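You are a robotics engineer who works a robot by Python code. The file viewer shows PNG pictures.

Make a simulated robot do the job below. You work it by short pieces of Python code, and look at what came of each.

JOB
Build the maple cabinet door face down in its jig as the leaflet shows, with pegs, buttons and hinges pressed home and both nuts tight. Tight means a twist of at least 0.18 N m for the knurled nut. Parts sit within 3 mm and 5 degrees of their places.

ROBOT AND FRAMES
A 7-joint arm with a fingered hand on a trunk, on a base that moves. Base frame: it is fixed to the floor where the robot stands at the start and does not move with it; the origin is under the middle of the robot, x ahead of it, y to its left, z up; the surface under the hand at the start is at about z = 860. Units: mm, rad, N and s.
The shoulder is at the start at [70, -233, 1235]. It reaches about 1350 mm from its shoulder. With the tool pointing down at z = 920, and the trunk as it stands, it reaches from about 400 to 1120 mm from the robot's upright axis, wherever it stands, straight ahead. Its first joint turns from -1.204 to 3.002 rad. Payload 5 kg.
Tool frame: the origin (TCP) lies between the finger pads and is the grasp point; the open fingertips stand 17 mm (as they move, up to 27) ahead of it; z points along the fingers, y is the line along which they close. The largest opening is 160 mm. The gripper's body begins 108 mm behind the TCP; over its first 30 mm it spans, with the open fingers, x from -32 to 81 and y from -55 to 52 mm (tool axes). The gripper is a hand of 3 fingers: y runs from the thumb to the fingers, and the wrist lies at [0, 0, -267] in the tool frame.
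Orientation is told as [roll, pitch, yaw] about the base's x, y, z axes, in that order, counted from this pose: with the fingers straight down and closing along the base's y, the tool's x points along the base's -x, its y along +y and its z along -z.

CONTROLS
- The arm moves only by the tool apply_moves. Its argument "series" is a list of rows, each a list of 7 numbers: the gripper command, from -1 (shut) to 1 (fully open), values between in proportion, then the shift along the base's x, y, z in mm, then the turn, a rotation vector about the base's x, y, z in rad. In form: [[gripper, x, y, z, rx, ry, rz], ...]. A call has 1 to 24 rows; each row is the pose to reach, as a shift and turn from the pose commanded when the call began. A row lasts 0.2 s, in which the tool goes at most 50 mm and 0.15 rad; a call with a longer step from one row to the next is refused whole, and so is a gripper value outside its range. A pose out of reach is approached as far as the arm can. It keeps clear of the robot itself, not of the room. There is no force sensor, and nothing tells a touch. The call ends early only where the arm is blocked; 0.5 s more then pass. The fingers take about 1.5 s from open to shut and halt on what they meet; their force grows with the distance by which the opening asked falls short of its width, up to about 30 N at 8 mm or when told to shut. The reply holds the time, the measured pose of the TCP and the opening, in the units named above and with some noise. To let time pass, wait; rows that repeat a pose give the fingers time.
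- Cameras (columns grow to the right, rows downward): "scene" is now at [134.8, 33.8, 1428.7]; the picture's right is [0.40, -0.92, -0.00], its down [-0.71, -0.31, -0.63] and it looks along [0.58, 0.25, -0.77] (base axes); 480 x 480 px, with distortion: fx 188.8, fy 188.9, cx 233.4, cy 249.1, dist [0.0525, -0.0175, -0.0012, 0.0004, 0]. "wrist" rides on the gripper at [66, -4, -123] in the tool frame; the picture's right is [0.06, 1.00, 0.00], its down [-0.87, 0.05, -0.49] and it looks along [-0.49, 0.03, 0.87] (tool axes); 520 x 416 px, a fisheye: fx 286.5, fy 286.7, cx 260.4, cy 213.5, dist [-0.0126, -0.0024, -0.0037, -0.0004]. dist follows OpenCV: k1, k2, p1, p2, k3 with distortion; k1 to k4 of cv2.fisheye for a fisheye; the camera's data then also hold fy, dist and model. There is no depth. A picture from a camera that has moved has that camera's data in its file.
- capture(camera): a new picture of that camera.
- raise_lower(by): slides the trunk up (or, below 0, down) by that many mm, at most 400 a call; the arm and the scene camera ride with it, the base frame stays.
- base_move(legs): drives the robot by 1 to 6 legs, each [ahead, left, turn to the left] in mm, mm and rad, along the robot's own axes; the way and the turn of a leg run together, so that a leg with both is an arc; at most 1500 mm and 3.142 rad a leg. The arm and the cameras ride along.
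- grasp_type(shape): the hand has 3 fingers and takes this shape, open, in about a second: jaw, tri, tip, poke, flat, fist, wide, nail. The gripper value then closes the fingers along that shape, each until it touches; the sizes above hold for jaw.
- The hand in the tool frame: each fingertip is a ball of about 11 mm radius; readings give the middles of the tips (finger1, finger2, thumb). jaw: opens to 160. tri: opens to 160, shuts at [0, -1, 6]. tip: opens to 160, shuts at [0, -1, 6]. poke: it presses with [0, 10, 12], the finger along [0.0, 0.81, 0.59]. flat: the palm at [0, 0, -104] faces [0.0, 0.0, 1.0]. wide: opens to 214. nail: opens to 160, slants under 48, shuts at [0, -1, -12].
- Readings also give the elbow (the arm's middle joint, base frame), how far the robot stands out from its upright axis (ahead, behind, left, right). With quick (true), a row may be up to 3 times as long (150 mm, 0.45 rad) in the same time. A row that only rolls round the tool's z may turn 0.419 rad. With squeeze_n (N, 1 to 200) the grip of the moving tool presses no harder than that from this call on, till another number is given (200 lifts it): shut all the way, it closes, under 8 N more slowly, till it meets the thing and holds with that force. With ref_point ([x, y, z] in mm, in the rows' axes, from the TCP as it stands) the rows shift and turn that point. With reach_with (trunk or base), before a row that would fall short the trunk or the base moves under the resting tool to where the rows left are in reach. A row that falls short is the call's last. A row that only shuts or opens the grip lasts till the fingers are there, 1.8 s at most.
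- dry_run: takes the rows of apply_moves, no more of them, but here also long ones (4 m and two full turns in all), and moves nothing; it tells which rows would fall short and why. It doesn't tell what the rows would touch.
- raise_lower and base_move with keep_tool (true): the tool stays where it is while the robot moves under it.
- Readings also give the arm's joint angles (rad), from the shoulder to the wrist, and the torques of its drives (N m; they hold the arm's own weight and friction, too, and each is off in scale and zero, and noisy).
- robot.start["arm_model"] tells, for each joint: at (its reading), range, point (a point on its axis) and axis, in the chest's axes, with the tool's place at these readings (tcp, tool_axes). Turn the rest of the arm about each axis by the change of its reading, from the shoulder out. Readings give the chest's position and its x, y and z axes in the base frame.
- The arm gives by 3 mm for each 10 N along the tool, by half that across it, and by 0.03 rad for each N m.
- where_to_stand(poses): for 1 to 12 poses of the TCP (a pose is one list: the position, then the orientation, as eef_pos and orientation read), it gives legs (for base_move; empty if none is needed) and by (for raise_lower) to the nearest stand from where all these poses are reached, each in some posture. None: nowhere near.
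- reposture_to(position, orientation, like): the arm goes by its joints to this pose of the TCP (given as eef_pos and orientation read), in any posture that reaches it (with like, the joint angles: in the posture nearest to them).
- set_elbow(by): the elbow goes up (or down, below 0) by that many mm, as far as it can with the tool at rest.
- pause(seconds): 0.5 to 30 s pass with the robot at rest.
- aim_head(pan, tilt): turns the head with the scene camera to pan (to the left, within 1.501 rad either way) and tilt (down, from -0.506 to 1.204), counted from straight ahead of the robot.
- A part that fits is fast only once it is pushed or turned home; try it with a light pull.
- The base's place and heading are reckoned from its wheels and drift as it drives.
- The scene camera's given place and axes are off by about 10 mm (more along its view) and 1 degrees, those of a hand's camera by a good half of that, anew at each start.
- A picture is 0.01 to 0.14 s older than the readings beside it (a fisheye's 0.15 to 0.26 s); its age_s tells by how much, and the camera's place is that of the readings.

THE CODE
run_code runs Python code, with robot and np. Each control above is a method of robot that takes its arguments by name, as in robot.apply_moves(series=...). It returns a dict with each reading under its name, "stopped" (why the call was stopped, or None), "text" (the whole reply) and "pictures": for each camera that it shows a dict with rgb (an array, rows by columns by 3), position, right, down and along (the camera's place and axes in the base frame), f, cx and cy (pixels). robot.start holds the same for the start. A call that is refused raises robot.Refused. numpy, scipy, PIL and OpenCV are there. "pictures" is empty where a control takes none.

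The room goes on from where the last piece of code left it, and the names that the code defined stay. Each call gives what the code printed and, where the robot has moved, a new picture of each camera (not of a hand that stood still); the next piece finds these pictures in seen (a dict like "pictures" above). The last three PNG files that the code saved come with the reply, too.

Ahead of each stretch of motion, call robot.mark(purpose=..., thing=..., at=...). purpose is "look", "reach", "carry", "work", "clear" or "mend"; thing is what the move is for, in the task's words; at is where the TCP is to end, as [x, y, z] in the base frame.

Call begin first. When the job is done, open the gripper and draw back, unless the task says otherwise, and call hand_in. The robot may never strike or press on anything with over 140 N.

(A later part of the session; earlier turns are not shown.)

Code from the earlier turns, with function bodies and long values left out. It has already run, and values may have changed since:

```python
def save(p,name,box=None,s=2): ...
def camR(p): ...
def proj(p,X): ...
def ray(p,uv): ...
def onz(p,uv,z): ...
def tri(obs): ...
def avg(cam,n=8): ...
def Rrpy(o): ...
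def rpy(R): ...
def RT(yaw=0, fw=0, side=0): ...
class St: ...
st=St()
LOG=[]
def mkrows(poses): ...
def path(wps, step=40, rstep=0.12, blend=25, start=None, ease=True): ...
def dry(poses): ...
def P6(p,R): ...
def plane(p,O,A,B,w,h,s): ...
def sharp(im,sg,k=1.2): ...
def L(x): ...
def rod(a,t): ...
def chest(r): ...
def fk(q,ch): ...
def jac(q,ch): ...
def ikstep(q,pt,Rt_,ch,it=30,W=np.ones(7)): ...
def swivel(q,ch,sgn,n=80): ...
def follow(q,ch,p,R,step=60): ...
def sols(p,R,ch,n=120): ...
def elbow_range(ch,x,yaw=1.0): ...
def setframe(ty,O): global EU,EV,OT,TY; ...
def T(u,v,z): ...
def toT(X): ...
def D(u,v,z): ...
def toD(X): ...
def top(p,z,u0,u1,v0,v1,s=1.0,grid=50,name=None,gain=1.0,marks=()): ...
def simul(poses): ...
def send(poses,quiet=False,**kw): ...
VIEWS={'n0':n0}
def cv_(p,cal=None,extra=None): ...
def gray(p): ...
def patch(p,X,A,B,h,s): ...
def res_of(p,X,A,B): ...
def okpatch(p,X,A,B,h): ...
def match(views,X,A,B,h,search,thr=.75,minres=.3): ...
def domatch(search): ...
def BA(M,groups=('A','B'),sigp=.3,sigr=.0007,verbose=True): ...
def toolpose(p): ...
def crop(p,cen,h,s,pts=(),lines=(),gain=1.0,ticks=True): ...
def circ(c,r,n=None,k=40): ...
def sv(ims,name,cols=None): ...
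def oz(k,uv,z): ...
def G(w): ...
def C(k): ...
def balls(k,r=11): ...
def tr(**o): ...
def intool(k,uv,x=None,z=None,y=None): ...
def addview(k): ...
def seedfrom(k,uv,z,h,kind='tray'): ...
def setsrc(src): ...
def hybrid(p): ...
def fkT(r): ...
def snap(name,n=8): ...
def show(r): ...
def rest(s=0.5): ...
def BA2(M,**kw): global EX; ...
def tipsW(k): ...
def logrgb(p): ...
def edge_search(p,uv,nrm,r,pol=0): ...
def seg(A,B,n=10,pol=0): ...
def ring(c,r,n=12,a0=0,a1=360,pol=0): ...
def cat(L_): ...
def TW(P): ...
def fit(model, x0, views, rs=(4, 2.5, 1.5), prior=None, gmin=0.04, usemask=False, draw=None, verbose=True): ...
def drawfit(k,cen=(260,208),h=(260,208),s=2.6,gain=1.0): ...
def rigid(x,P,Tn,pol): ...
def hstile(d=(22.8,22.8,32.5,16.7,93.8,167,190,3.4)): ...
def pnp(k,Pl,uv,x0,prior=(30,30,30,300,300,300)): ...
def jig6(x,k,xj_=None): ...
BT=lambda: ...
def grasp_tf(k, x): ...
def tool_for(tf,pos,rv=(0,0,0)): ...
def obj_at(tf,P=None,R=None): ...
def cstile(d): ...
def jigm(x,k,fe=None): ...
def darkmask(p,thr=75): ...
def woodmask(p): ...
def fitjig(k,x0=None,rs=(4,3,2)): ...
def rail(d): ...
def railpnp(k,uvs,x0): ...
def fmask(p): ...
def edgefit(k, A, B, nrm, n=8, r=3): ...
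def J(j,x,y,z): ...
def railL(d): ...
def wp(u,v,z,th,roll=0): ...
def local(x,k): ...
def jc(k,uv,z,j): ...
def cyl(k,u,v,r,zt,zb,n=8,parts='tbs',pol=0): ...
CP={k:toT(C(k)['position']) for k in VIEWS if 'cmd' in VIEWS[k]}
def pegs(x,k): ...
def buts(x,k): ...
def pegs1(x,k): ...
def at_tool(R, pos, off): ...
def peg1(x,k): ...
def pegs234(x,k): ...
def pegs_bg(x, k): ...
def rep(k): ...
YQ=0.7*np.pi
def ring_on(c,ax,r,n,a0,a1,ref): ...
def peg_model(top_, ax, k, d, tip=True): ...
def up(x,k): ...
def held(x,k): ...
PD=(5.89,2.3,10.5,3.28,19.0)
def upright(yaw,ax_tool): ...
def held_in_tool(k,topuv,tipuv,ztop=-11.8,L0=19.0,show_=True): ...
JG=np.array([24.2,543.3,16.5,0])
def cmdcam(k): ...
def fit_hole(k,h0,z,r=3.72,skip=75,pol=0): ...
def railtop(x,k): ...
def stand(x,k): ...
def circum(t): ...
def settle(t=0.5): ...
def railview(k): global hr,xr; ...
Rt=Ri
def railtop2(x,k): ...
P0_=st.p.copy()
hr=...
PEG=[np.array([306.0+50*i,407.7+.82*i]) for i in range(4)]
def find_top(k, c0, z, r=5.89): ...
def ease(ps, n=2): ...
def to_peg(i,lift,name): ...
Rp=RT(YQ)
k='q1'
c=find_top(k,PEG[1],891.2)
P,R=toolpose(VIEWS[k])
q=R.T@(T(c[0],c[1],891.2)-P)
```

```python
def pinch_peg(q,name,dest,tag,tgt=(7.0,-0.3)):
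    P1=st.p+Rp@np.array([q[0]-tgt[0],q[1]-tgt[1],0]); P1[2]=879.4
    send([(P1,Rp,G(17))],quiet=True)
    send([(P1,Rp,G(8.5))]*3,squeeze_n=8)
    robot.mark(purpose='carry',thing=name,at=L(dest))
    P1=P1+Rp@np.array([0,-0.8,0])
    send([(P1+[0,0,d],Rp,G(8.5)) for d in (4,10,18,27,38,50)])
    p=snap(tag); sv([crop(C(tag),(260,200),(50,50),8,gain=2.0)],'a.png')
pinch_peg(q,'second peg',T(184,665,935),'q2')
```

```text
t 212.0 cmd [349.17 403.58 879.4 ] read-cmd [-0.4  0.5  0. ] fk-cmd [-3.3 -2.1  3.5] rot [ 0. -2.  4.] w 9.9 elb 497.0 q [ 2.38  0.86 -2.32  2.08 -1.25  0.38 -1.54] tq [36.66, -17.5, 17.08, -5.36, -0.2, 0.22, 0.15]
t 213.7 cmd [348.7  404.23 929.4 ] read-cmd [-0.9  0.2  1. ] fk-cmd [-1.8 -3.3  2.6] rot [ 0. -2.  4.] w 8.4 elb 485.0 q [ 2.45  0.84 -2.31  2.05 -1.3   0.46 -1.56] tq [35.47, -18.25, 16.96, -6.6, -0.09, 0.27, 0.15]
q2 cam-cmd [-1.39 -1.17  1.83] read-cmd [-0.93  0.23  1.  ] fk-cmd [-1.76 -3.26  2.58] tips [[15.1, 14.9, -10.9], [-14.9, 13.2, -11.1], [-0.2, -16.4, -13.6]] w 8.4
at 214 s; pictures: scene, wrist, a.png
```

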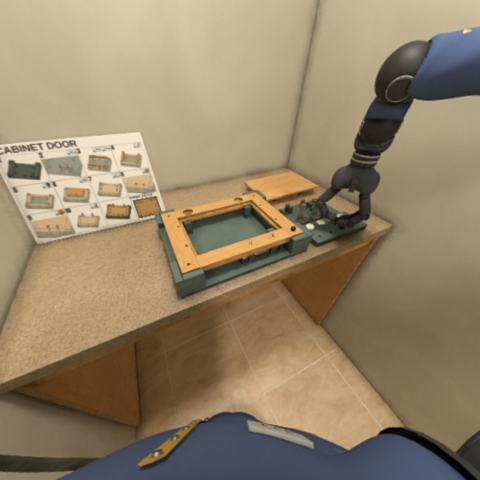

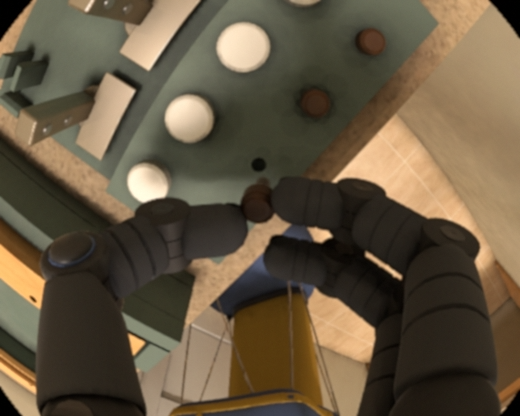

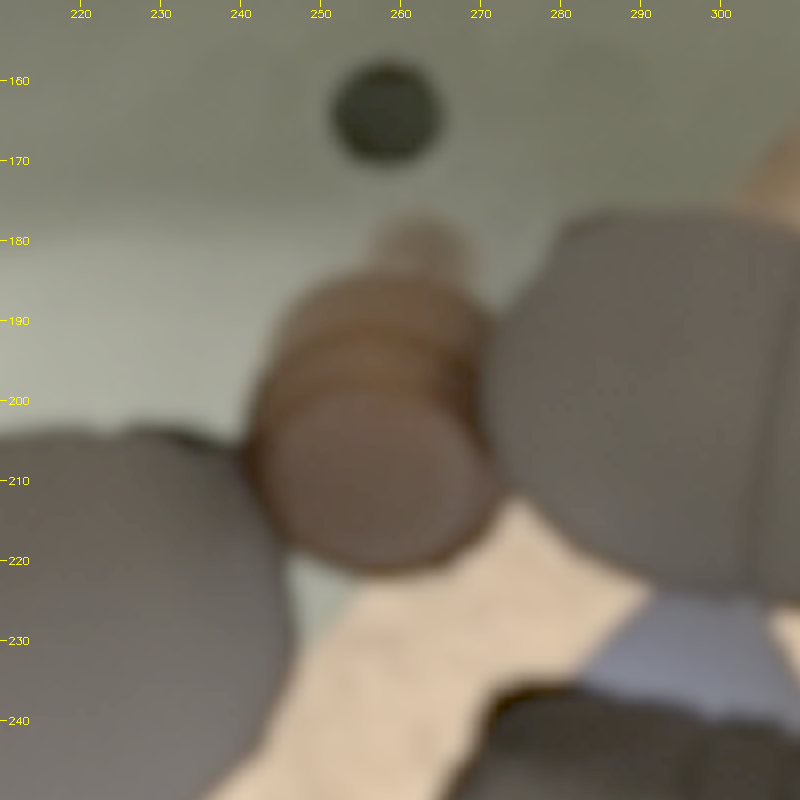

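```python
tp,axp,tip=held_in_tool('q2',(256.5,210),(262.5,182.5),ztop=-11.0); print(tp,axp,tip)
hole=J(JG,166.9,122.9,933.0)+[-0.5,0,0]; print(hole)
Ri=upright(YQ,axp)
Ph=at_tool(Ri,hole+[0,0,14],tip); print(toT(Ph))
ps=path([(T(335,410,985),None,None),(T(260,540,1000),Ri,None),(Ph+[0,0,22]+D(8,-15,0),None,None),(Ph,None,None)],step=36,blend=22); print([toT(p[0]).round(0).tolist() for p in ps])
send(ps,quiet=True); show(settle())
k='q3'; p=snap(k); CP[k]=toT(C(k)['position'])
sv([crop(C(k),(260,195),(50,50),8,gain=1.6,pts=[T(*hole)])],'a.png')
```

```text
fit [ 8.09 -0.5  -0.02 -0.09] sd [0.06 0.08 0.   0.  ] n 33 med px 0.22
[  8.09  -0.5  -11.  ] [-0.02 -0.09 -1.  ] [ 8.77  2.04 18.38]
[188.55 668.94 933.  ]
[181.54 664.39 965.69]
[[345.0, 406.0, 945.0], [336.0, 411.0, 975.0], [322.0, 432.0, 988.0], [306.0, 461.0, 991.0], [289.0, 490.0, 994.0], [272.0, 518.0, 998.0], [255.0, 547.0, 999.0], [237.0, 575.0, 996.0], [219.0, 603.0, 993.0], [201.0, 631.0, 990.0], [186.0, 655.0, 978.0], [182.0, 664.0, 966.0]]
t 217.1 cmd [181.54 664.39 965.69] read-cmd [ 0.5 -2.3 -0.6] fk-cmd [-2.3 -6.3  3.8] rot [4. 1. 4.] w 7.9 elb 352.0 q [ 2.24  0.39 -2.13  1.62 -1.16  0.6  -1.42] tq [50.73, -1.48, 17.29, -8.15, 0.33, 0.09, 0.26]
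q3 cam-cmd [-1.34 -2.28  0.09] read-cmd [ 0.46 -2.26 -0.59] fk-cmd [-2.35 -6.27  3.84] tips [[15.1, 14.9, -10.9], [-15.6, 13.9, -12.2], [0.3, -15.9, -13.3]] w 7.9
at 217 s; pictures: scene, wrist, a.png
```

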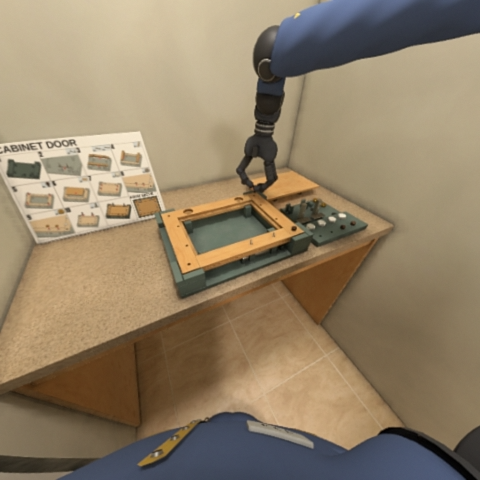

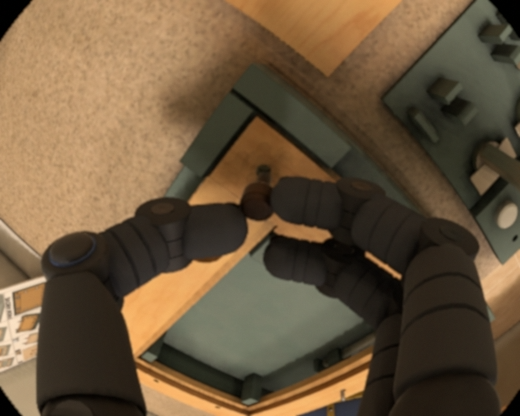

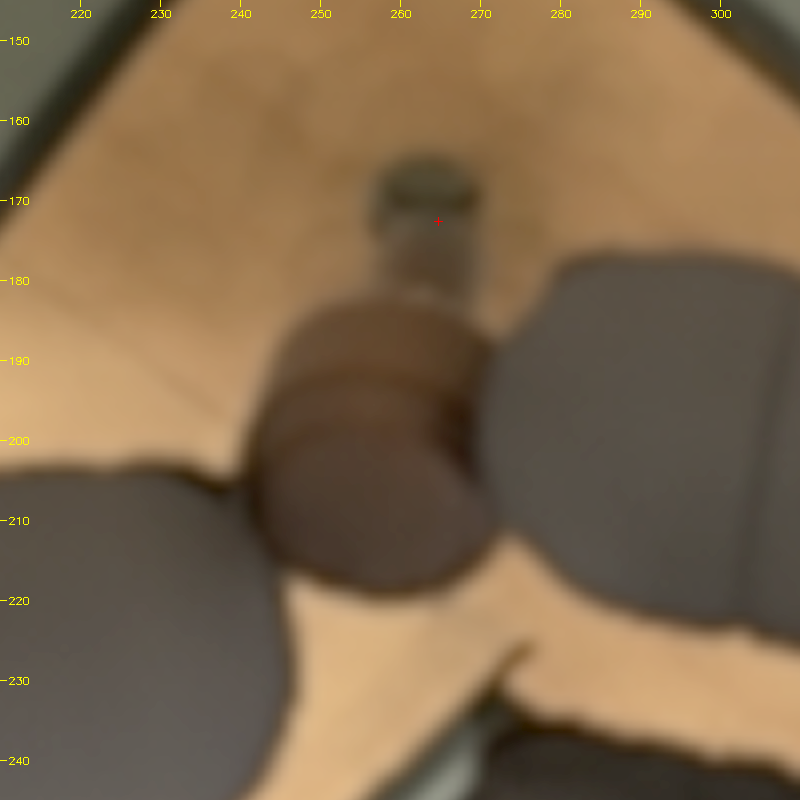

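```python
k='q3'
tp,axp,tip=held_in_tool(k,(256,208.5),(263,177.5),ztop=-10.3); print(tp,axp,tip)
a=drawfit(k,(260,195),(35,40),11,gain=2)
def corner(x,k,sx,sy):
    S=[seg((22.57*sx,sy*60,20),(22.57*sx,sy*143,20),14),seg((-20,sy*145.47,20),(20,sy*145.47,20),10),seg((-30*sx,sy*145.47,20),(-140*sx,sy*145.47,20),10)]
    return rigid([x[0],x[1],x[2],0,0,x[3]],*cat(S))
hz=932.8
h0=oz(k,(263,170.5),hz); print(h0)
hx=fit_hole(k,h0,hz,r=3.9,skip=85); b=drawfit(k,(260,195),(35,40),11,gain=2)
xr=fit(lambda x,k: corner(x,k,1,1),[190.5,546,912.8,18],[k],rs=(4,3,2,1.5),prior=[3,3,1,2]); c_=drawfit(k,(260,150),(110,100),4)
print('hole from corner',toT(T(xr[0],xr[1],xr[2]+20)+D(-122.88*np.sin(xr[3]*1e-3),122.88*np.cos(xr[3]*1e-3),0)))
P,R=toolpose(VIEWS[k]); tw=toT(P+R@tip); print('tip',tw,'axis',toD(R@axp))
sv([a,b],'a.png'); sv(c_,'b.png')
```

```text
fit [ 8.56 -1.25 -0.11 -0.13] sd [0.06 0.1  0.01 0.01] n 32 med px 0.33
[  8.56  -1.25 -10.3 ] [-0.11 -0.12 -0.99] [11.77  2.41 18.8 ]
[188.85 670.49 932.8 ]
fit [189.07 670.36   3.8 ] sd [0.12 0.09 0.09] n 14 med px 0.03
fit [190.85 547.57 912.79  17.71] sd [0.28 0.07 1.   1.5 ] n 25 med px 0.1
hole from corner [188.68 670.43 932.79]
tip [191.1  670.54 946.49] axis [-0.09 -0.02  1.  ]
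at 217 s; pictures: a.png, b.png
```

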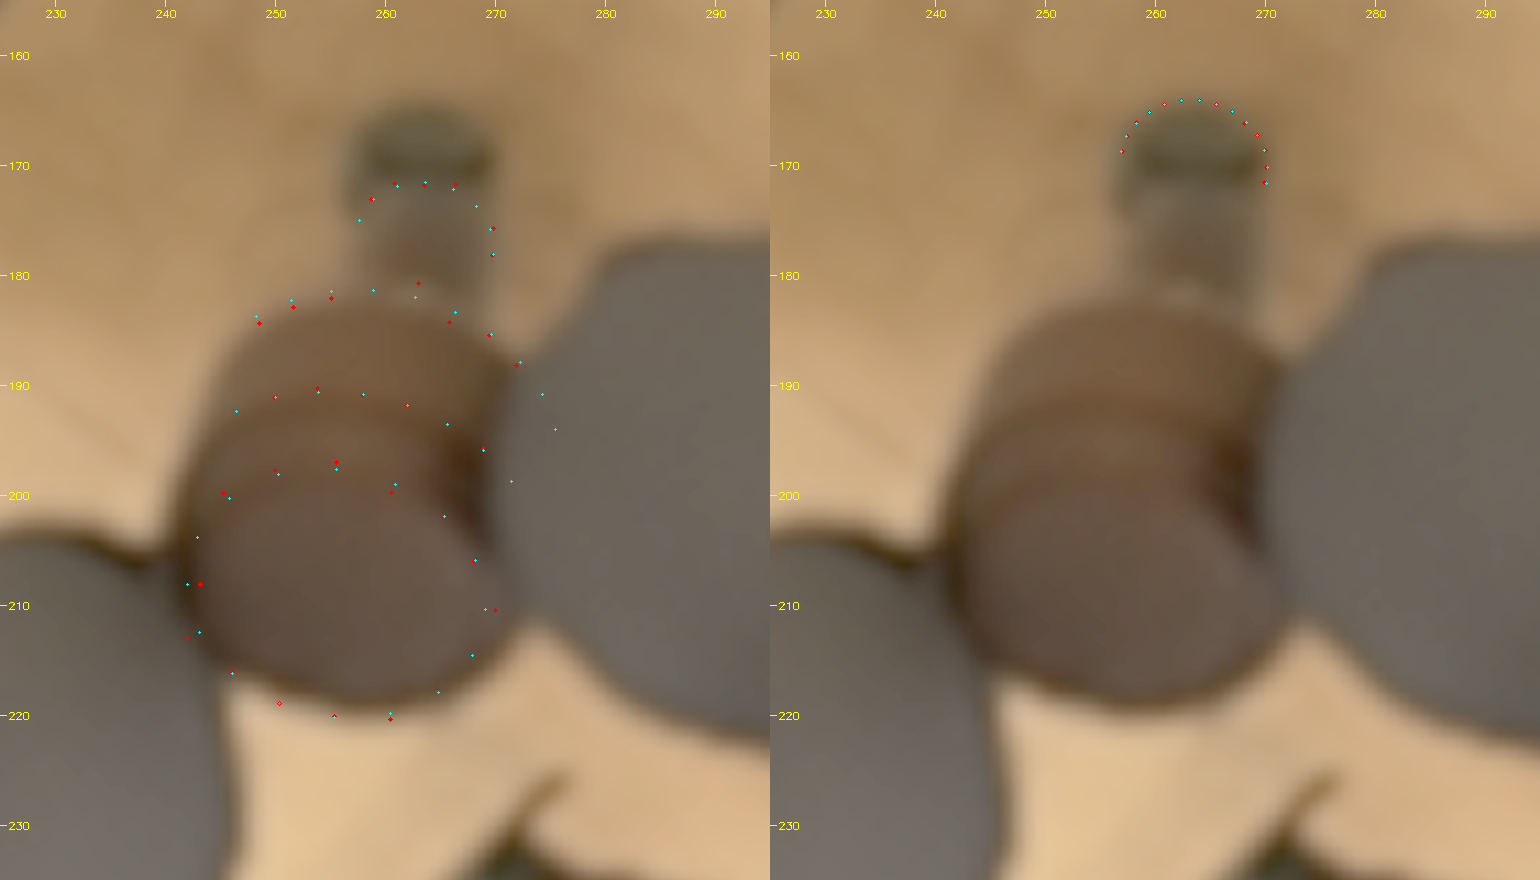

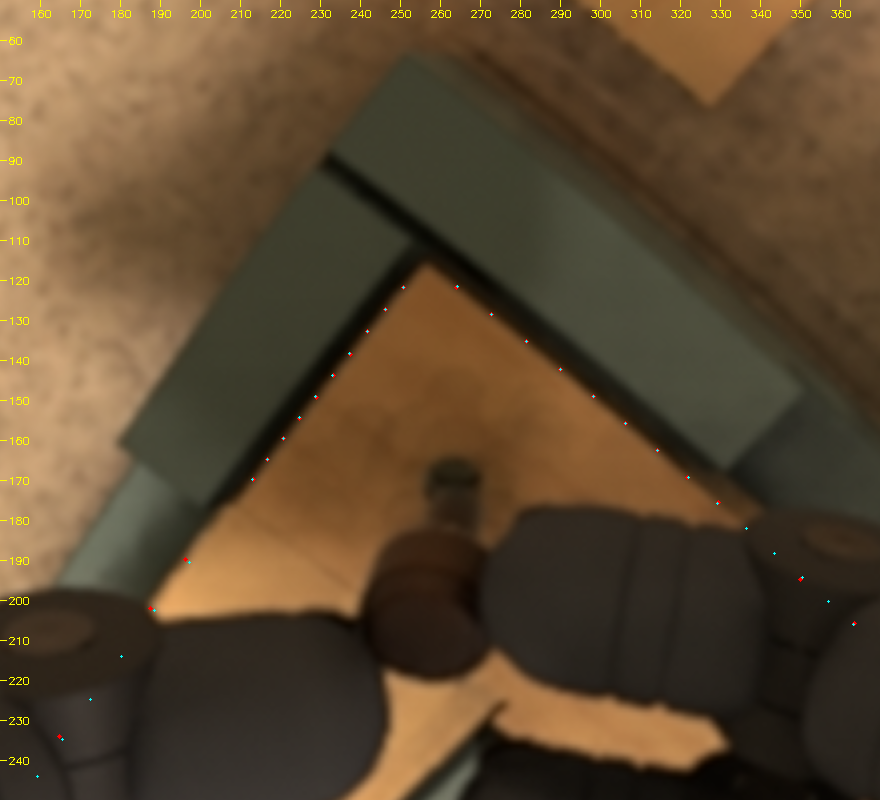

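```python
Pn=st.p+D(189.0-tw[0],670.4-tw[1],0); dz=tw[2]-hz
send([(Pn-[0,0,7],Ri,G(8.5)),(Pn-[0,0,dz-2.3],Ri,G(8.5)),(Pn-[0,0,dz-2],Ri,G(8.5))],quiet=True); show(settle())
k='q4'; p=snap(k); CP[k]=toT(C(k)['position'])
def hole_from(xr,sy): return toT(T(xr[0],xr[1],xr[2]+20)+D(-sy*122.88*np.sin(xr[3]*1e-3),sy*122.88*np.cos(xr[3]*1e-3),0))
xr=fit(lambda x,k: corner(x,k,1,1),xr,[k],rs=(4,3,2,1.5),prior=[3,3,.3,1]); hr=hole_from(xr,1)+[.3,0,0]
tp,axp,tip=held_in_tool(k,(256,208.5),(263,177.5),ztop=-10.2); print(tp,axp,tip)
P,R=toolpose(VIEWS[k]); tw=toT(P+R@tip); print('tip',tw,'hole',hr,'axis',toD(R@axp))
sv([crop(C(k),(260,195),(30,35),12,gain=1.8),crop(C(k),(260,195),(30,35),12,gain=1.8,lines=[TW(ring(hr,3.9,30)[0]),TW(ring(tw,3.28,30)[0])])],'a.png')
```

```text
t 218.4 cmd [179.44 664.25 953.99] read-cmd [ 0.4 -1.   0.2] fk-cmd [-2.9 -5.1  4.2] rot [4. 1. 4.] w 7.9 elb 357.0 q [ 2.23  0.39 -2.13  1.63 -1.15  0.59 -1.41] tq [50.94, -1.89, 17.03, -8.01, 0.29, 0.2, 0.21]
q4 cam-cmd [-0.53 -0.17  0.17] read-cmd [ 0.4  -1.03  0.21] fk-cmd [-2.94 -5.05  4.16] tips [[15.1, 14.9, -10.9], [-15.6, 13.9, -12.2], [0.3, -15.9, -13.3]] w 7.9
fit [190.8  546.5  912.79  18.79] sd [0.2  0.05 0.3  1.52] n 21 med px 0.06
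fit [ 8.53 -1.69 -0.11 -0.13] sd [0.06 0.09 0.01 0.01] n 32 med px 0.4
[  8.53  -1.69 -10.2 ] [-0.11 -0.13 -0.99] [11.68  2.05 18.89]
tip [188.75 670.64 934.76] hole [188.8  669.36 932.79] axis [-0.09 -0.02  1.  ]
at 218 s; pictures: scene, wrist, a.png
```

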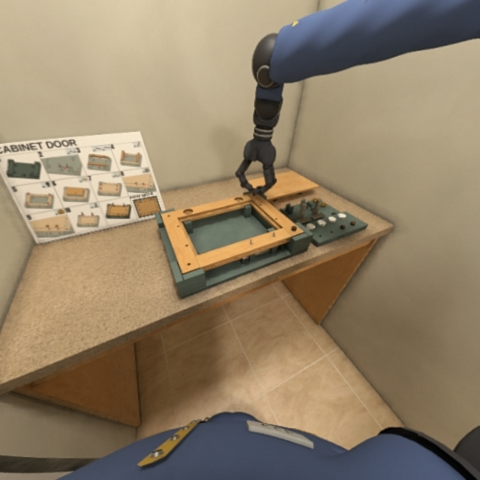

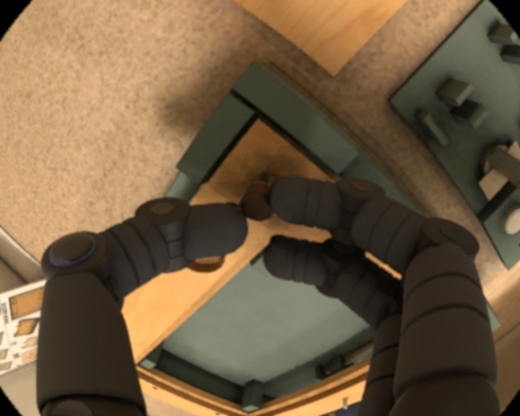

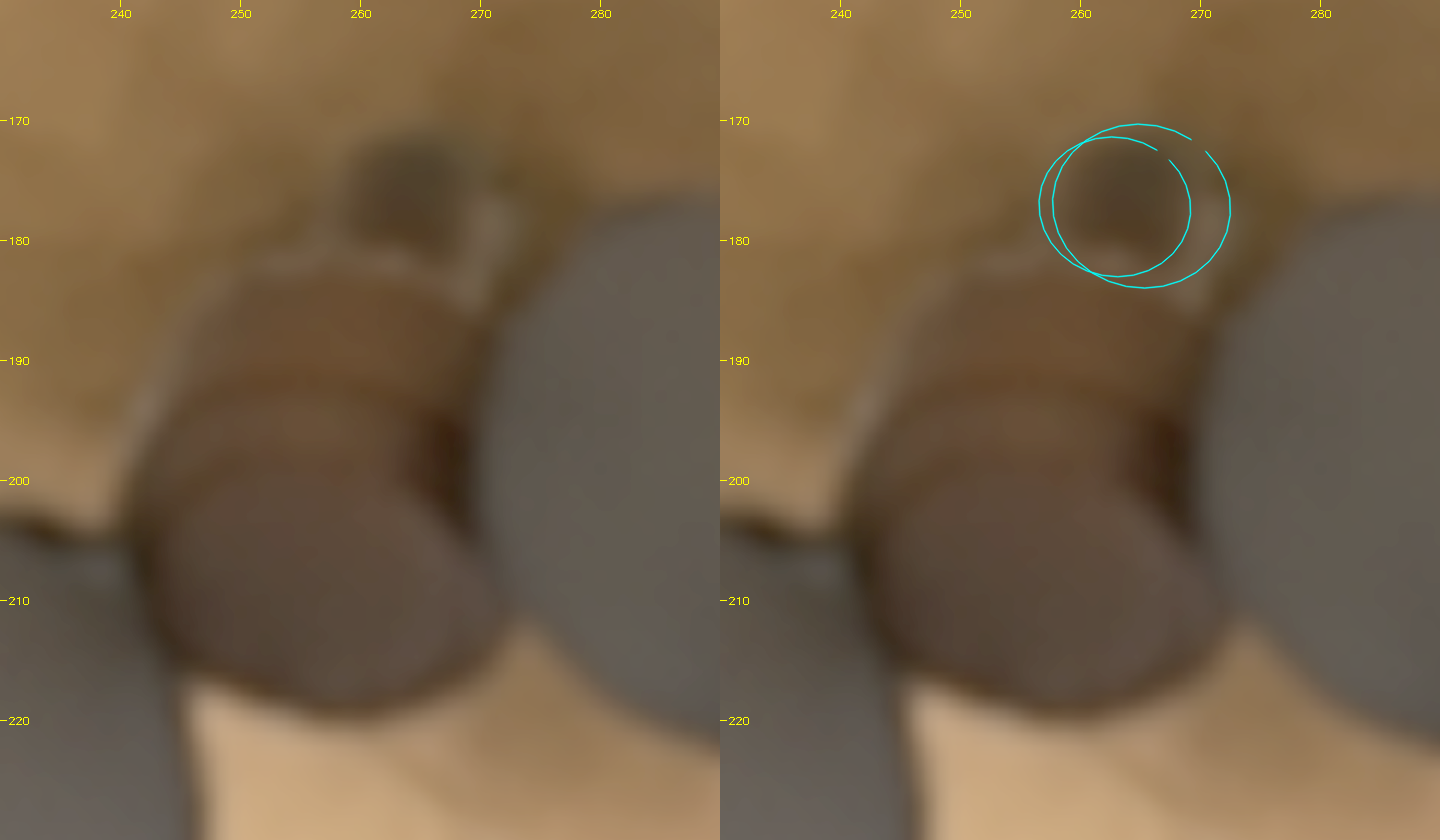

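```python
Pn=st.p+D(0,-1.2,0)
send([(Pn-[0,0,0.8],Ri,G(8.5)),(Pn-[0,0,3],Ri,G(8.5)),(Pn-[0,0,5]+D(.6,.1,0),Ri,G(8.5)),(Pn-[0,0,6.5]+D(2.3,.5,0),Ri,G(8.5))],quiet=True); show(settle())
k='q5'; p=snap(k); CP[k]=toT(C(k)['position'])
xr=fit(lambda x,k: corner(x,k,1,1),xr,[k],rs=(4,3,2,1.5),prior=[3,3,.3,1]); hr=hole_from(xr,1)+[.3,0,0]
P,R=toolpose(VIEWS[k]); print('top',toT(P+R@tp),'hole',hr)
sv([crop(C('q4'),(260,200),(30,35),12,gain=1.8),crop(C(k),(260,200),(30,35),12,gain=1.8,lines=[TW(ring(hr,3.9,30)[0])])],'a.png')
```

```text
t 220.0 cmd [181.74 663.55 947.49] read-cmd [0.  0.6 0.8] fk-cmd [-2.5 -3.9  4.5] rot [3. 1. 5.] w 8.1 elb 356.0 q [ 2.22  0.4  -2.14  1.63 -1.15  0.58 -1.41] tq [50.29, -2.3, 16.43, -7.39, 0.15, 0.08, 0.21]
q5 cam-cmd [-0.82  0.02  1.64] read-cmd [0.01 0.58 0.81] fk-cmd [-2.51 -3.9   4.48] tips [[15.1, 14.9, -10.9], [-15.6, 13.9, -12.2], [0.3, -15.9, -13.3]] w 8.1
fit [191.16 545.52 912.79  18.98] sd [0.15 0.05 0.3  0.95] n 22 med px 0.07
top [188.32 669.37 957.62] hole [189.13 668.37 932.79]
at 220 s; pictures: scene, wrist, a.png
```

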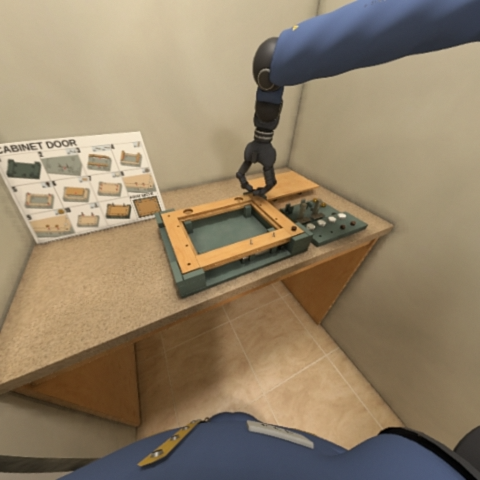

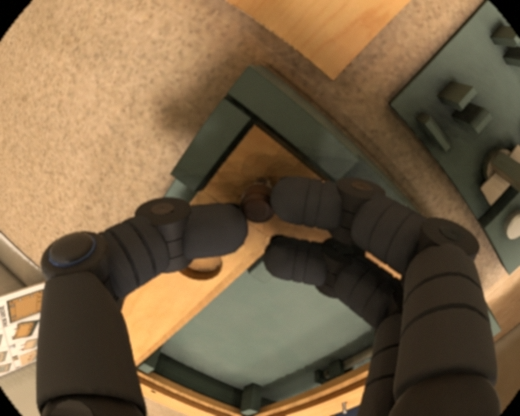

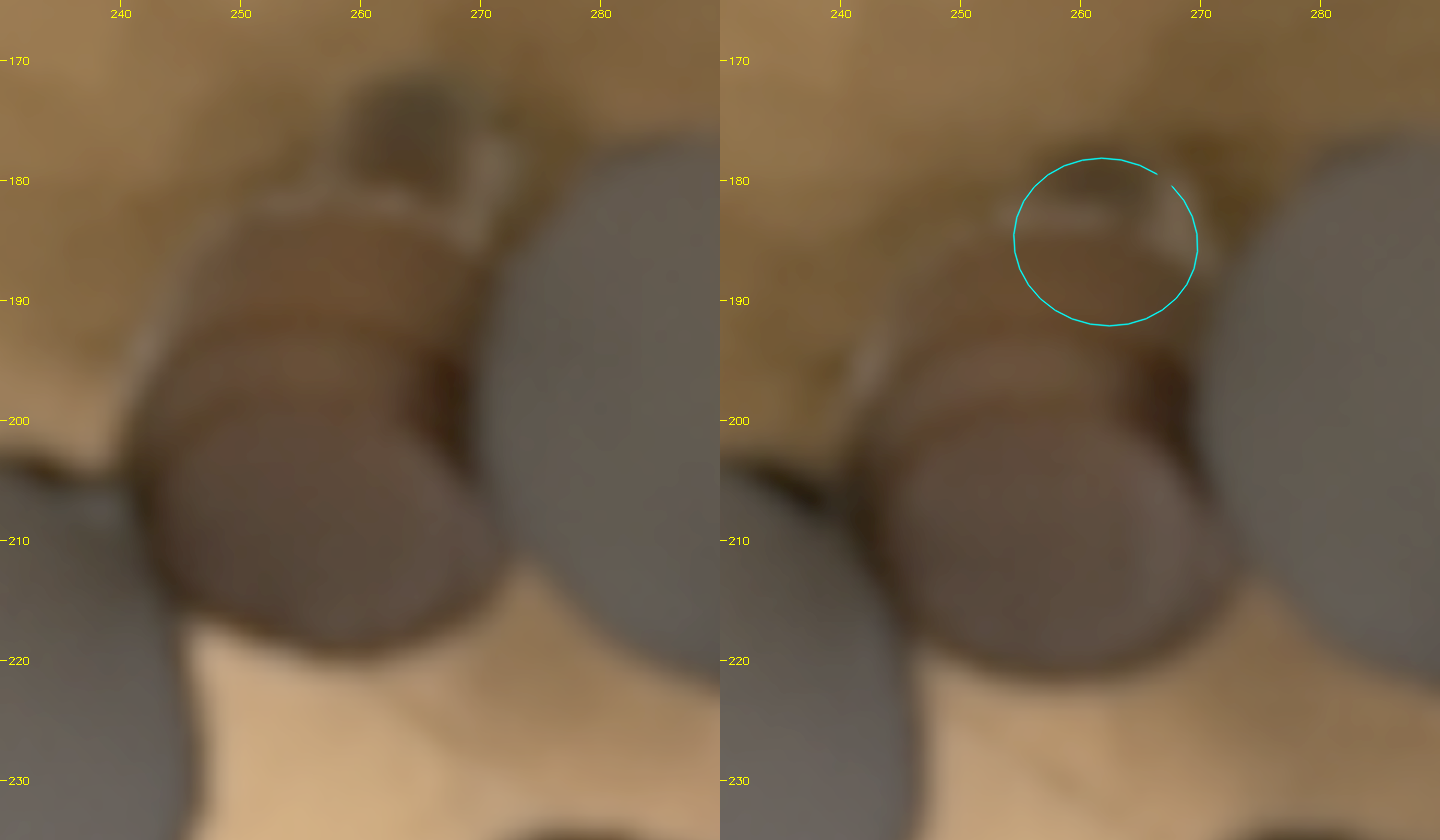

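```python
robot.mark(purpose='work',thing='second peg',at=L(st.p-[0,0,12]))
Pn=st.p+D(0.5,-0.8,0)
send([(Pn,Ri,G(2))],quiet=True,squeeze_n=20)
send([(Pn-[0,0,d],Ri,G(2)) for d in (2,4,6)],quiet=True); show(settle())
k='q6'; p=snap(k); CP[k]=toT(C(k)['position'])
d=toD(np.array(VIEWS[k]['read']['eef_pos'])-VIEWS[k]['cmd'][0])[2]
xr=fit(lambda x,k: corner(x,k,1,1),np.r_[xr[:2],912.8-d+.5,xr[3]],[k],rs=(4,3,2,1.5),prior=[3,3,.3,1]); hr=hole_from(xr,1)+[.3,0,0]
P,R=toolpose(VIEWS[k]); print('top',toT(P+R@tp),'hole',hr)
sv([crop(C('q5'),(260,200),(30,35),12,gain=1.8),crop(C(k),(260,200),(30,35),12,gain=1.8,lines=[TW(ring(hr,3.9,30)[0])])],'a.png')
```

```text
t 222.2 cmd [182.24 662.75 941.49] read-cmd [0.  0.8 2. ] fk-cmd [-2.  -3.6  6.3] rot [6. 1. 6.] w 2.7 elb 357.0 q [ 2.21  0.4  -2.13  1.64 -1.14  0.57 -1.41] tq [48.3, -1.33, 14.66, -7.16, -0.75, 0.2, 0.21]
q6 cam-cmd [-1.25 -0.23  2.59] read-cmd [0.04 0.77 2.01] fk-cmd [-2.04 -3.64  6.33] tips [[15.1, 17.0, -11.1], [-15.5, 4.3, -16.1], [0.1, -14.6, -13.2]] w 2.7
fit [191.2  545.   911.29  19.34] sd [0.16 0.05 0.3  1.  ] n 23 med px 0.09
top [188.83 668.55 951.63] hole [189.12 667.86 931.29]
at 222 s; pictures: scene, wrist, a.png
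```

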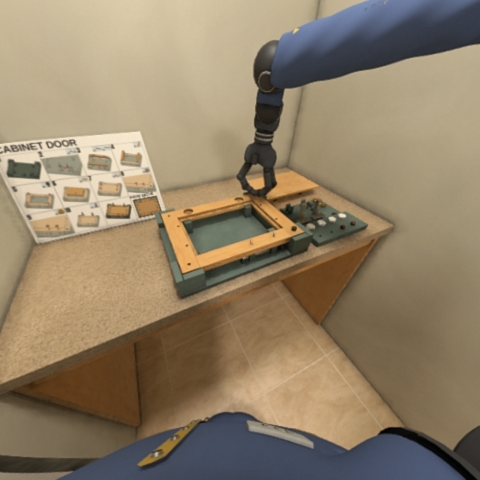

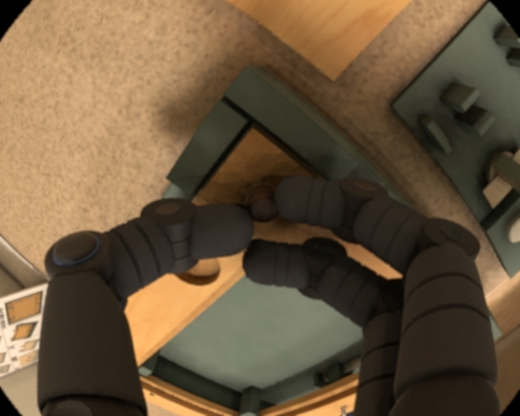

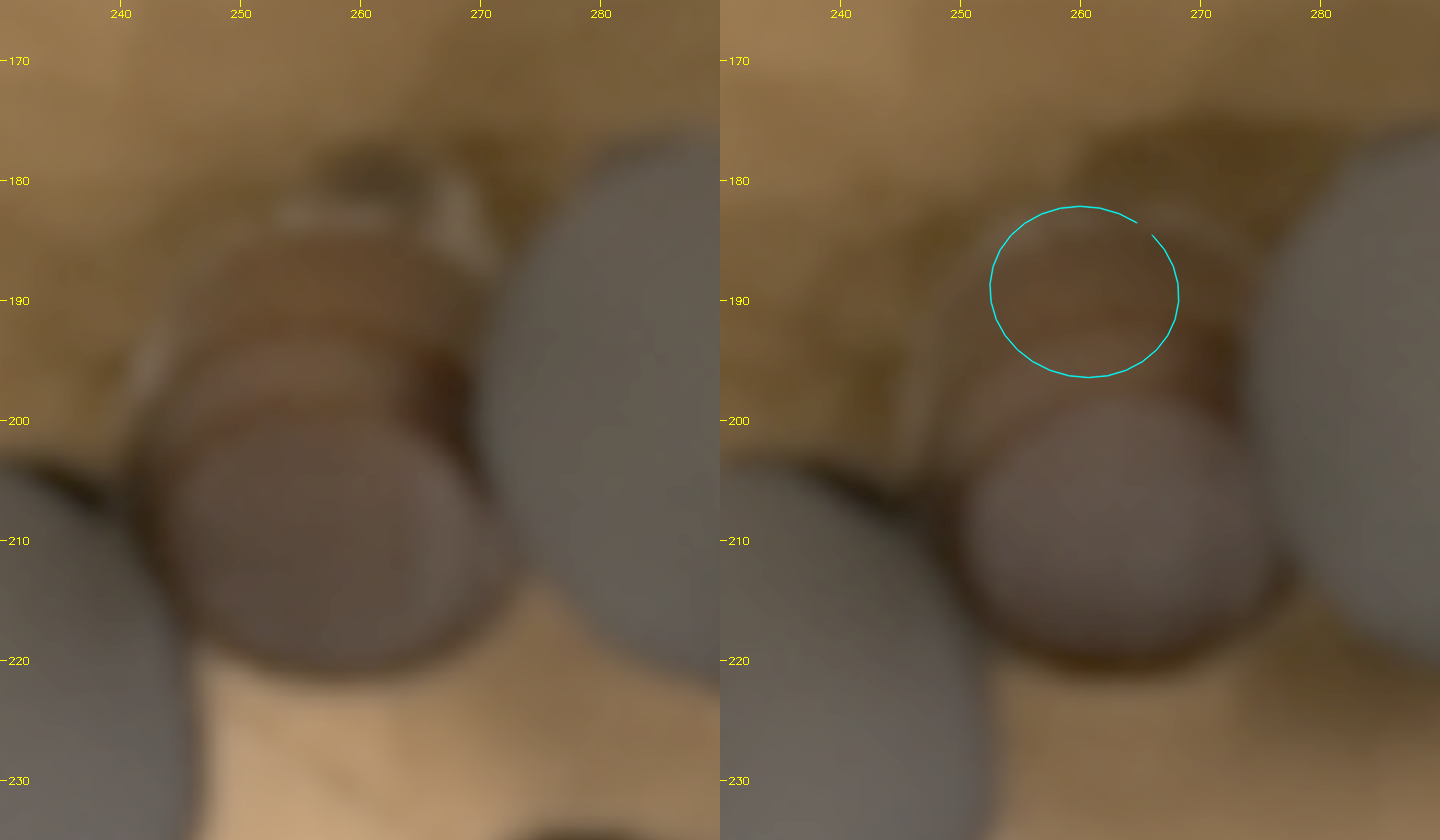

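```python
Pn=st.p+Ri@np.array([0,-2.6,0]); Pn[2]=st.p[2]
send([(Pn-[0,0,d],Ri,G(2)) for d in (1,4,7,9)],quiet=True); show(settle())
k='q7'; p=snap(k); CP[k]=toT(C(k)['position'])
d=toD(np.array(VIEWS[k]['read']['eef_pos'])-VIEWS[k]['cmd'][0])[2]
xr=fit(lambda x,k: corner(x,k,1,1),np.r_[xr[:2],912.8-d+.5,xr[3]],[k],rs=(4,3,2,1.5),prior=[3,3,.3,1]); hr=hole_from(xr,1)+[.3,0,0]
P,R=toolpose(VIEWS[k]); print('top',toT(P+R@tp),'hole',hr,tipsW(k))
sv([crop(C('q6'),(260,200),(30,35),12,gain=1.8),crop(C(k),(260,200),(30,35),12,gain=1.8,lines=[TW(ring(hr,7.95,30)[0])])],'a.png')
```

```text
t 223.9 cmd [180.72 664.85 932.49] read-cmd [-0.5  0.6  4.2] fk-cmd [-0.7 -3.   8.9] rot [ 5. -4.  6.] w 2.4 elb 359.0 q [ 2.21  0.4  -2.13  1.64 -1.14  0.56 -1.41] tq [44.21, -2.64, 13.43, -5.88, 0.18, -0.07, 0.2]
q7 cam-cmd [-0.56 -0.52  3.77] read-cmd [-0.53  0.58  4.21] fk-cmd [-0.66 -2.99  8.93] tips [[15.5, 16.9, -11.1], [-15.5, 4.3, -16.1], [0.1, -14.6, -13.2]] w 2.4
fit [190.69 545.37 909.09  20.08] sd [0.17 0.06 0.3  1.14] n 20 med px 0.12
top [187.27 670.65 942.65] hole [188.53 668.23 929.09] [[203.9  659.8  941.79]
 [171.85 651.23 948.42]
 [173.07 675.83 946.93]]
at 224 s; pictures: scene, wrist, a.png
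```

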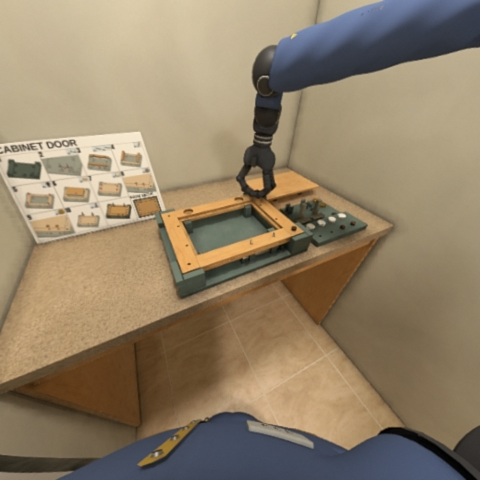

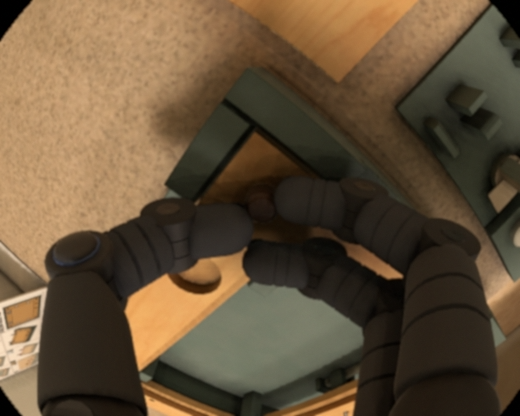

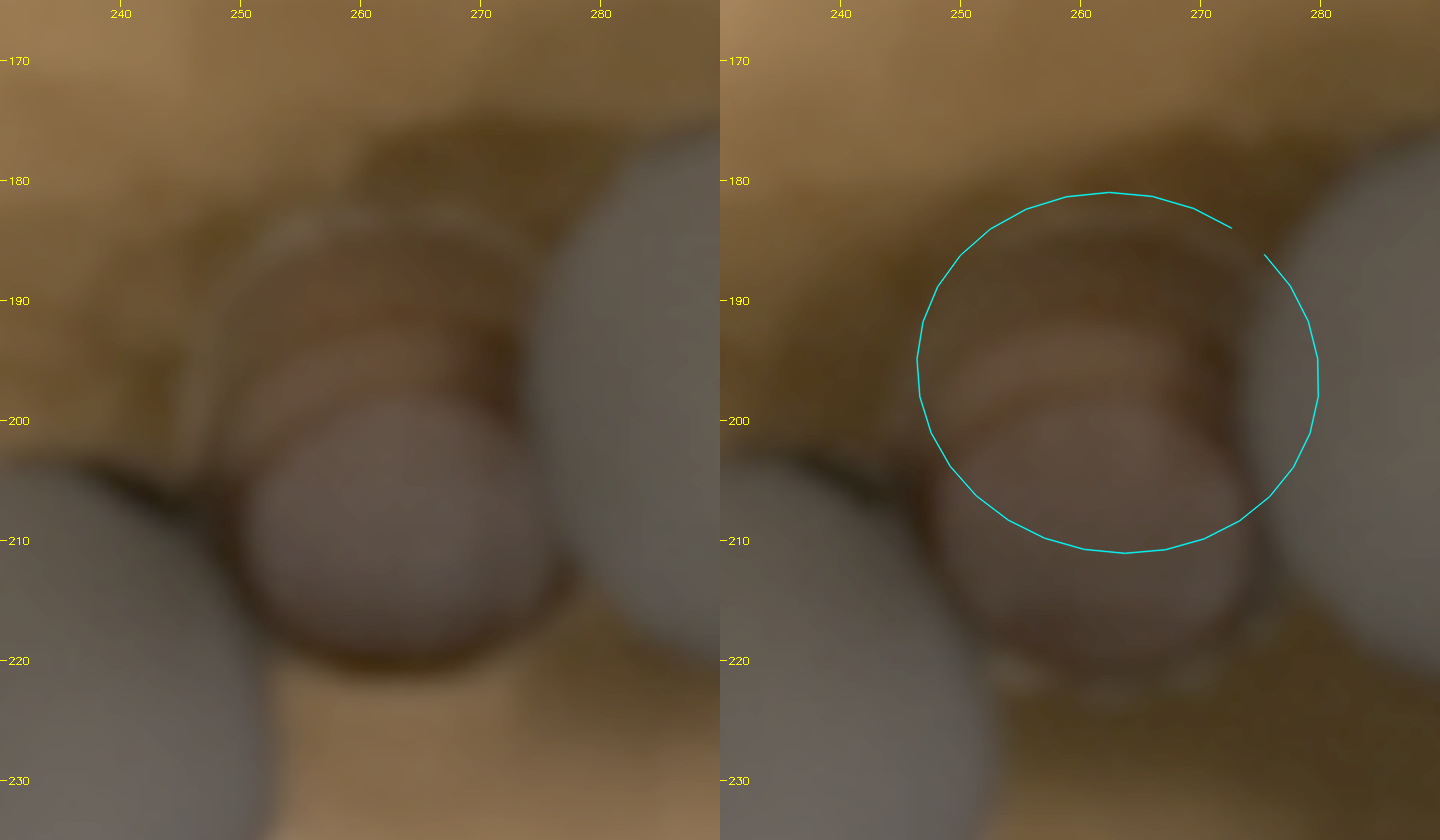

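```python
def thumb_press(xy,ztop_now,zhome,tag,give=9.5,R=None,w=15,clear=4,pre=None):
    R=Rp if R is None else R
    th=np.array([0,-19.4,-13.5]); off=R@(th+[0,-0.5,0])
    Pt=T(xy[0],xy[1],ztop_now+12+clear)-off; Pe=T(xy[0],xy[1],zhome+12.1-give)-off
    P0_=st.p.copy()
    send([(P0_+[0,0,3],st.R,G(w))],squeeze_n=200,quiet=True)
    ps=path([(np.r_[P0_[:2],Pt[2]+2],st.R,G(w)),(Pt+[0,0,1],R,None)],step=14,blend=5,ease=False)
    n=int(np.ceil((Pt[2]-Pe[2])/4.5))
    ps+=[(Pt+(Pe-Pt)*(i+1)/n,R,G(w)) for i in range(n)]
    send(ps,quiet=True); show(settle())
    p=snap(tag); CP[tag]=toT(C(tag)['position'])
thumb_press((189.0,669.0),946.5,943.4,'q8')
k='q8'
d=toD(np.array(VIEWS[k]['read']['eef_pos'])-VIEWS[k]['cmd'][0])[2]
xr=fit(lambda x,k: corner(x,k,1,1),np.r_[xr[:2]+[1,-1],912.8-d+.5,xr[3]],[k],rs=(6,4,3,2,1.5),prior=[3,3,.3,1]); hr=hole_from(xr,1)+[.3,0,0]
print(hr,'thumb',tipsW(k)[2],'centre over wood',tipsW(k)[2,2]-hr[2])
sv([crop(C(k),(230,205),(50,45),9,gain=2.0,lines=[TW(ring(hr,7.95,30)[0])])],'a.png')
```

```text
t 227.0 cmd [200.7 652.9 932.5] read-cmd [-0.4  0.1  8.7] fk-cmd [-2.3 -2.6 10.8] rot [11.  5.  2.] w 16.4 elb 341.0 q [ 2.23  0.36 -2.19  1.62 -1.18  0.59 -1.45] tq [35.86, -2.45, 8.05, -2.34, -1.09, 0.7, 0.16]
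q8 cam-cmd [-2.52  0.61  8.53] read-cmd [-0.4   0.09  8.7 ] fk-cmd [-2.31 -2.58 10.82] tips [[14.8, 19.0, -12.1], [-15.3, 16.8, -12.0], [0.9, -18.4, -14.6]] w 16.4
fit [192.17 544.3  904.6   20.  ] sd [0.16 0.05 0.3  0.9 ] n 20 med px 0.11
[190.01 667.16 924.6 ] thumb [190.63 668.12 947.32] centre over wood 22.720423676739074
at 227 s; pictures: scene, wrist, a.png
```

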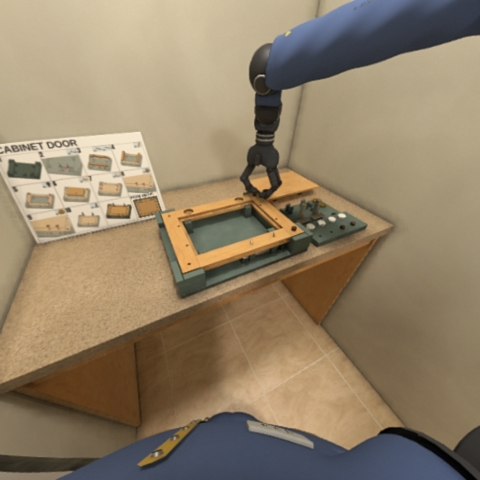

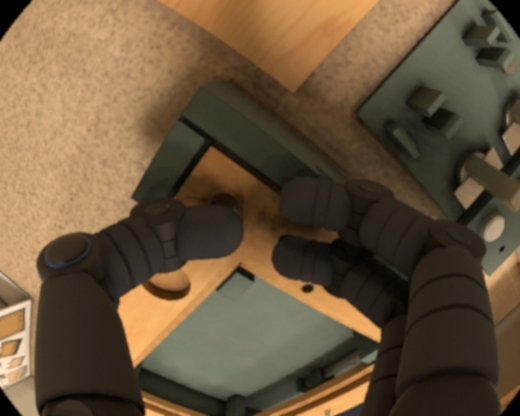

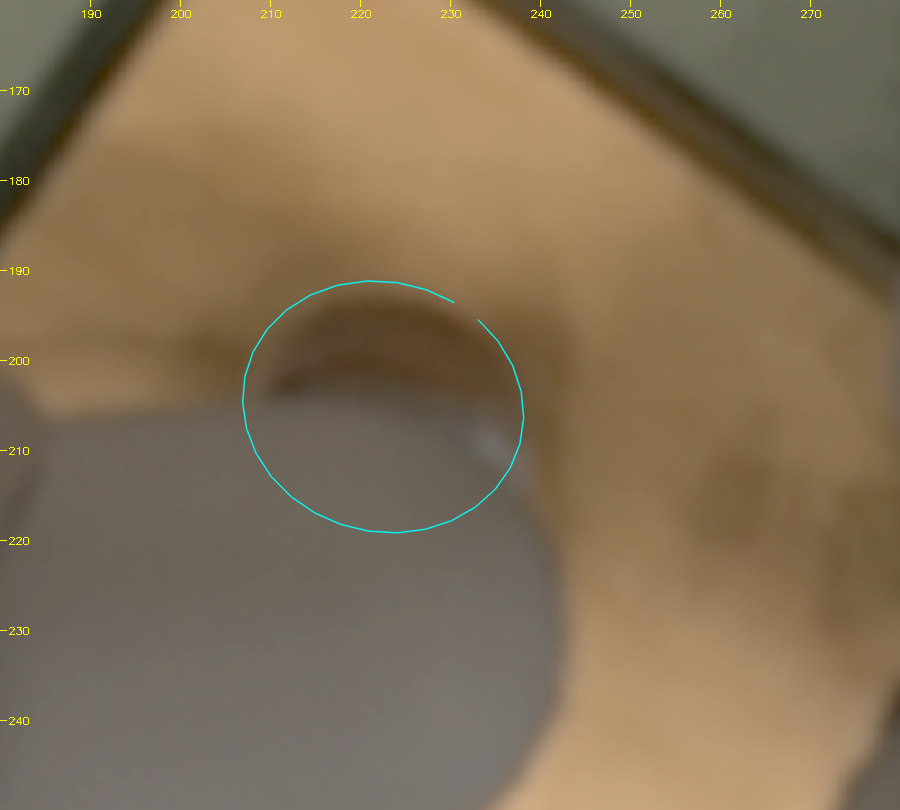

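```python
for i,e in enumerate(LOG):
    el=toT(np.array(e[3]['elbow']))
    if el[0]>470 or e[3]['stopped']: print(i,toT(e[0]).round(0),el.round(0),e[3]['joint angles'],e[3]['stopped'])
```

```text
2 [ 326.  605. 1040.] [ 534.  356. 1530.] [2.416, 0.789, -2.224, 2.218, -1.22, 0.45, 0.314] stopped in row 9: the arm was blocked; the commanded pose is now the measured one
73 [302. 409. 889.] [ 480.   32. 1366.] [2.384, 0.803, -2.292, 2.126, -1.22, 0.405, -1.583] None
74 [303. 410. 880.] [ 484.   36. 1360.] [2.372, 0.803, -2.292, 2.124, -1.215, 0.393, -1.581] None
75 [303. 410. 880.] [ 484.   36. 1360.] [2.372, 0.803, -2.292, 2.124, -1.215, 0.393, -1.581] None
76 [303. 410. 924.] [ 477.   21. 1379.] [2.421, 0.801, -2.264, 2.103, -1.264, 0.459, -1.604] None
77 [304. 410. 877.] [ 486.   35. 1356.] [2.365, 0.806, -2.285, 2.122, -1.222, 0.389, -1.585] None
78 [305. 409. 878.] [ 488.   31. 1356.] [2.365, 0.81, -2.285, 2.122, -1.223, 0.389, -1.588] None
79 [305. 409. 878.] [ 488.   31. 1356.] [2.365, 0.81, -2.285, 2.122, -1.223, 0.389, -1.588] None
80 [305. 409. 878.] [ 485.   33. 1357.] [2.365, 0.81, -2.285, 2.122, -1.223, 0.389, -1.588] None
81 [305. 409. 883.] [ 482.   31. 1360.] [2.375, 0.806, -2.295, 2.124, -1.216, 0.394, -1.588] None
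82 [304. 409. 879.] [ 482.   35. 1361.] [2.372, 0.806, -2.295, 2.124, -1.215, 0.389, -1.587] None
83 [304. 409. 879.] [ 481.   34. 1362.] [2.372, 0.806, -2.293, 2.126, -1.215, 0.389, -1.585] None
84 [305. 408. 887.] [ 482.   28. 1363.] [2.381, 0.808, -2.29, 2.122, -1.223, 0.4, -1.59] None
85 [305. 408. 895.] [ 479.   29. 1366.] [2.391, 0.808, -2.285, 2.119, -1.236, 0.414, -1.593] None
86 [304. 409. 879.] [ 476.   45. 1362.] [2.363, 0.787, -2.288, 2.119, -1.237, 0.391, -1.581] None
87 [304. 409. 879.] [ 477.   46. 1363.] [2.361, 0.785, -2.288, 2.119, -1.236, 0.389, -1.581] None
88 [303. 410. 877.] [ 479.   43. 1362.] [2.36, 0.784, -2.286, 2.117, -1.236, 0.389, -1.58] None
89 [304. 409. 888.] [ 477.   43. 1370.] [2.381, 0.78, -2.295, 2.121, -1.236, 0.405, -1.58] None
90 [305. 408. 880.] [ 481.   34. 1363.] [2.37, 0.805, -2.293, 2.126, -1.216, 0.391, -1.585] None
91 [305. 408. 880.] [ 482.   33. 1362.] [2.372, 0.806, -2.293, 2.126, -1.218, 0.391, -1.585] None
92 [304. 410. 884.] [ 484.   33. 1365.] [2.375, 0.803, -2.29, 2.126, -1.222, 0.398, -1.583] None
93 [303. 410. 889.] [ 482.   32. 1365.] [2.381, 0.803, -2.285, 2.122, -1.227, 0.407, -1.585] None
94 [300. 403. 885.] [ 486.   29. 1355.] [2.368, 0.819, -2.271, 2.138, -1.236, 0.396, -1.424] None
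95 [301. 403. 879.] [ 484.   32. 1358.] [2.372, 0.815, -2.286, 2.138, -1.223, 0.391, -1.426] None
96 [301. 403. 879.] [ 485.   30. 1360.] [2.374, 0.815, -2.288, 2.138, -1.222, 0.391, -1.426] None
97 [301. 404. 888.] [ 485.   28. 1362.] [2.382, 0.813, -2.279, 2.135, -1.232, 0.407, -1.428] None
98 [301. 404. 929.] [ 478.   15. 1374.] [2.429, 0.813, -2.253, 2.114, -1.279, 0.469, -1.452] None
112 [350. 404. 885.] [ 494.    7. 1347.] [2.384, 0.855, -2.318, 2.07, -1.262, 0.393, -1.545] None
113 [349. 404. 879.] [ 495.   13. 1349.] [2.377, 0.857, -2.316, 2.077, -1.257, 0.382, -1.538] None
114 [349. 404. 879.] [ 497.   11. 1348.] [2.377, 0.857, -2.316, 2.077, -1.255, 0.382, -1.538] None
115 [349. 404. 929.] [ 485.    1. 1372.] [2.447, 0.843, -2.309, 2.054, -1.299, 0.459, -1.56] None
at 227 s; pictures: none, as the robot has not moved
```

```python
def to_peg2(i,mids,name):
    P1=at_tool(Rp,(*PEG[i],885.0),(7.2,-0.3,0))
    robot.mark(purpose='reach',thing=name,at=L(P1-[0,0,5.6]))
    b=np.r_[P1[:2],960]
    ps=path(mids+[(b,Rp,G(17)),(P1+[0,0,12],None,None)],step=40,blend=22)
    ps+=[(P1+[0,0,3],Rp,G(17)),(P1,Rp,G(17))]
    print([toT(p[0]).round(0).tolist() for p in ps])
    send(ps,quiet=True,squeeze_n=200); show(settle()); return P1
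PEG=[np.array([305.3+50*i,407.4+.82*i]) for i in range(4)]
robot.mark(purpose='clear',thing='second peg',at=L(st.p+[0,0,50]))
P1=to_peg2(2,[(st.p+[0,0,55],None,G(17)),(T(370,440,985),Rp,None)],'third peg')
k='q9'; p=snap(k)
c=find_top(k,PEG[2],891.2); P,R=toolpose(VIEWS[k]); q=R.T@(T(c[0],c[1],891.2)-P); print('peg in tool',q)
sv([drawfit(k,(260,210),(50,50),8,gain=2.0)],'a.png')
```

```text
[[201.0, 653.0, 951.0], [204.0, 648.0, 982.0], [224.0, 624.0, 987.0], [247.0, 595.0, 987.0], [270.0, 566.0, 986.0], [293.0, 537.0, 986.0], [316.0, 508.0, 986.0], [339.0, 479.0, 985.0], [362.0, 451.0, 985.0], [383.0, 424.0, 974.0], [398.0, 406.0, 951.0], [400.0, 405.0, 916.0], [400.0, 405.0, 897.0], [400.0, 405.0, 888.0], [400.0, 405.0, 885.0]]
t 231.0 cmd [399.65 404.57 885.  ] read-cmd [-0.9  0.4  0.4] fk-cmd [-3.7 -2.8  3.7] rot [-0.  2.  6.] w 17.2 elb 499.0 q [ 2.42  0.87 -2.4   2.   -1.25  0.41 -1.65] tq [37.25, -18.89, 17.69, -5.49, -0.05, 0.18, 0.15]
q9 cam-cmd [-2.82 -0.84  0.52] read-cmd [-0.89  0.37  0.4 ] fk-cmd [-3.68 -2.78  3.72] tips [[14.8, 19.0, -12.1], [-14.9, 19.5, -12.0], [-0.8, -20.8, -12.8]] w 17.2
fit [406.35 408.76] sd [0.07 0.06] n 32 med px 0.44
peg in tool [ 7.87  0.58 -6.21]
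at 231 s; pictures: scene, wrist, a.png
```

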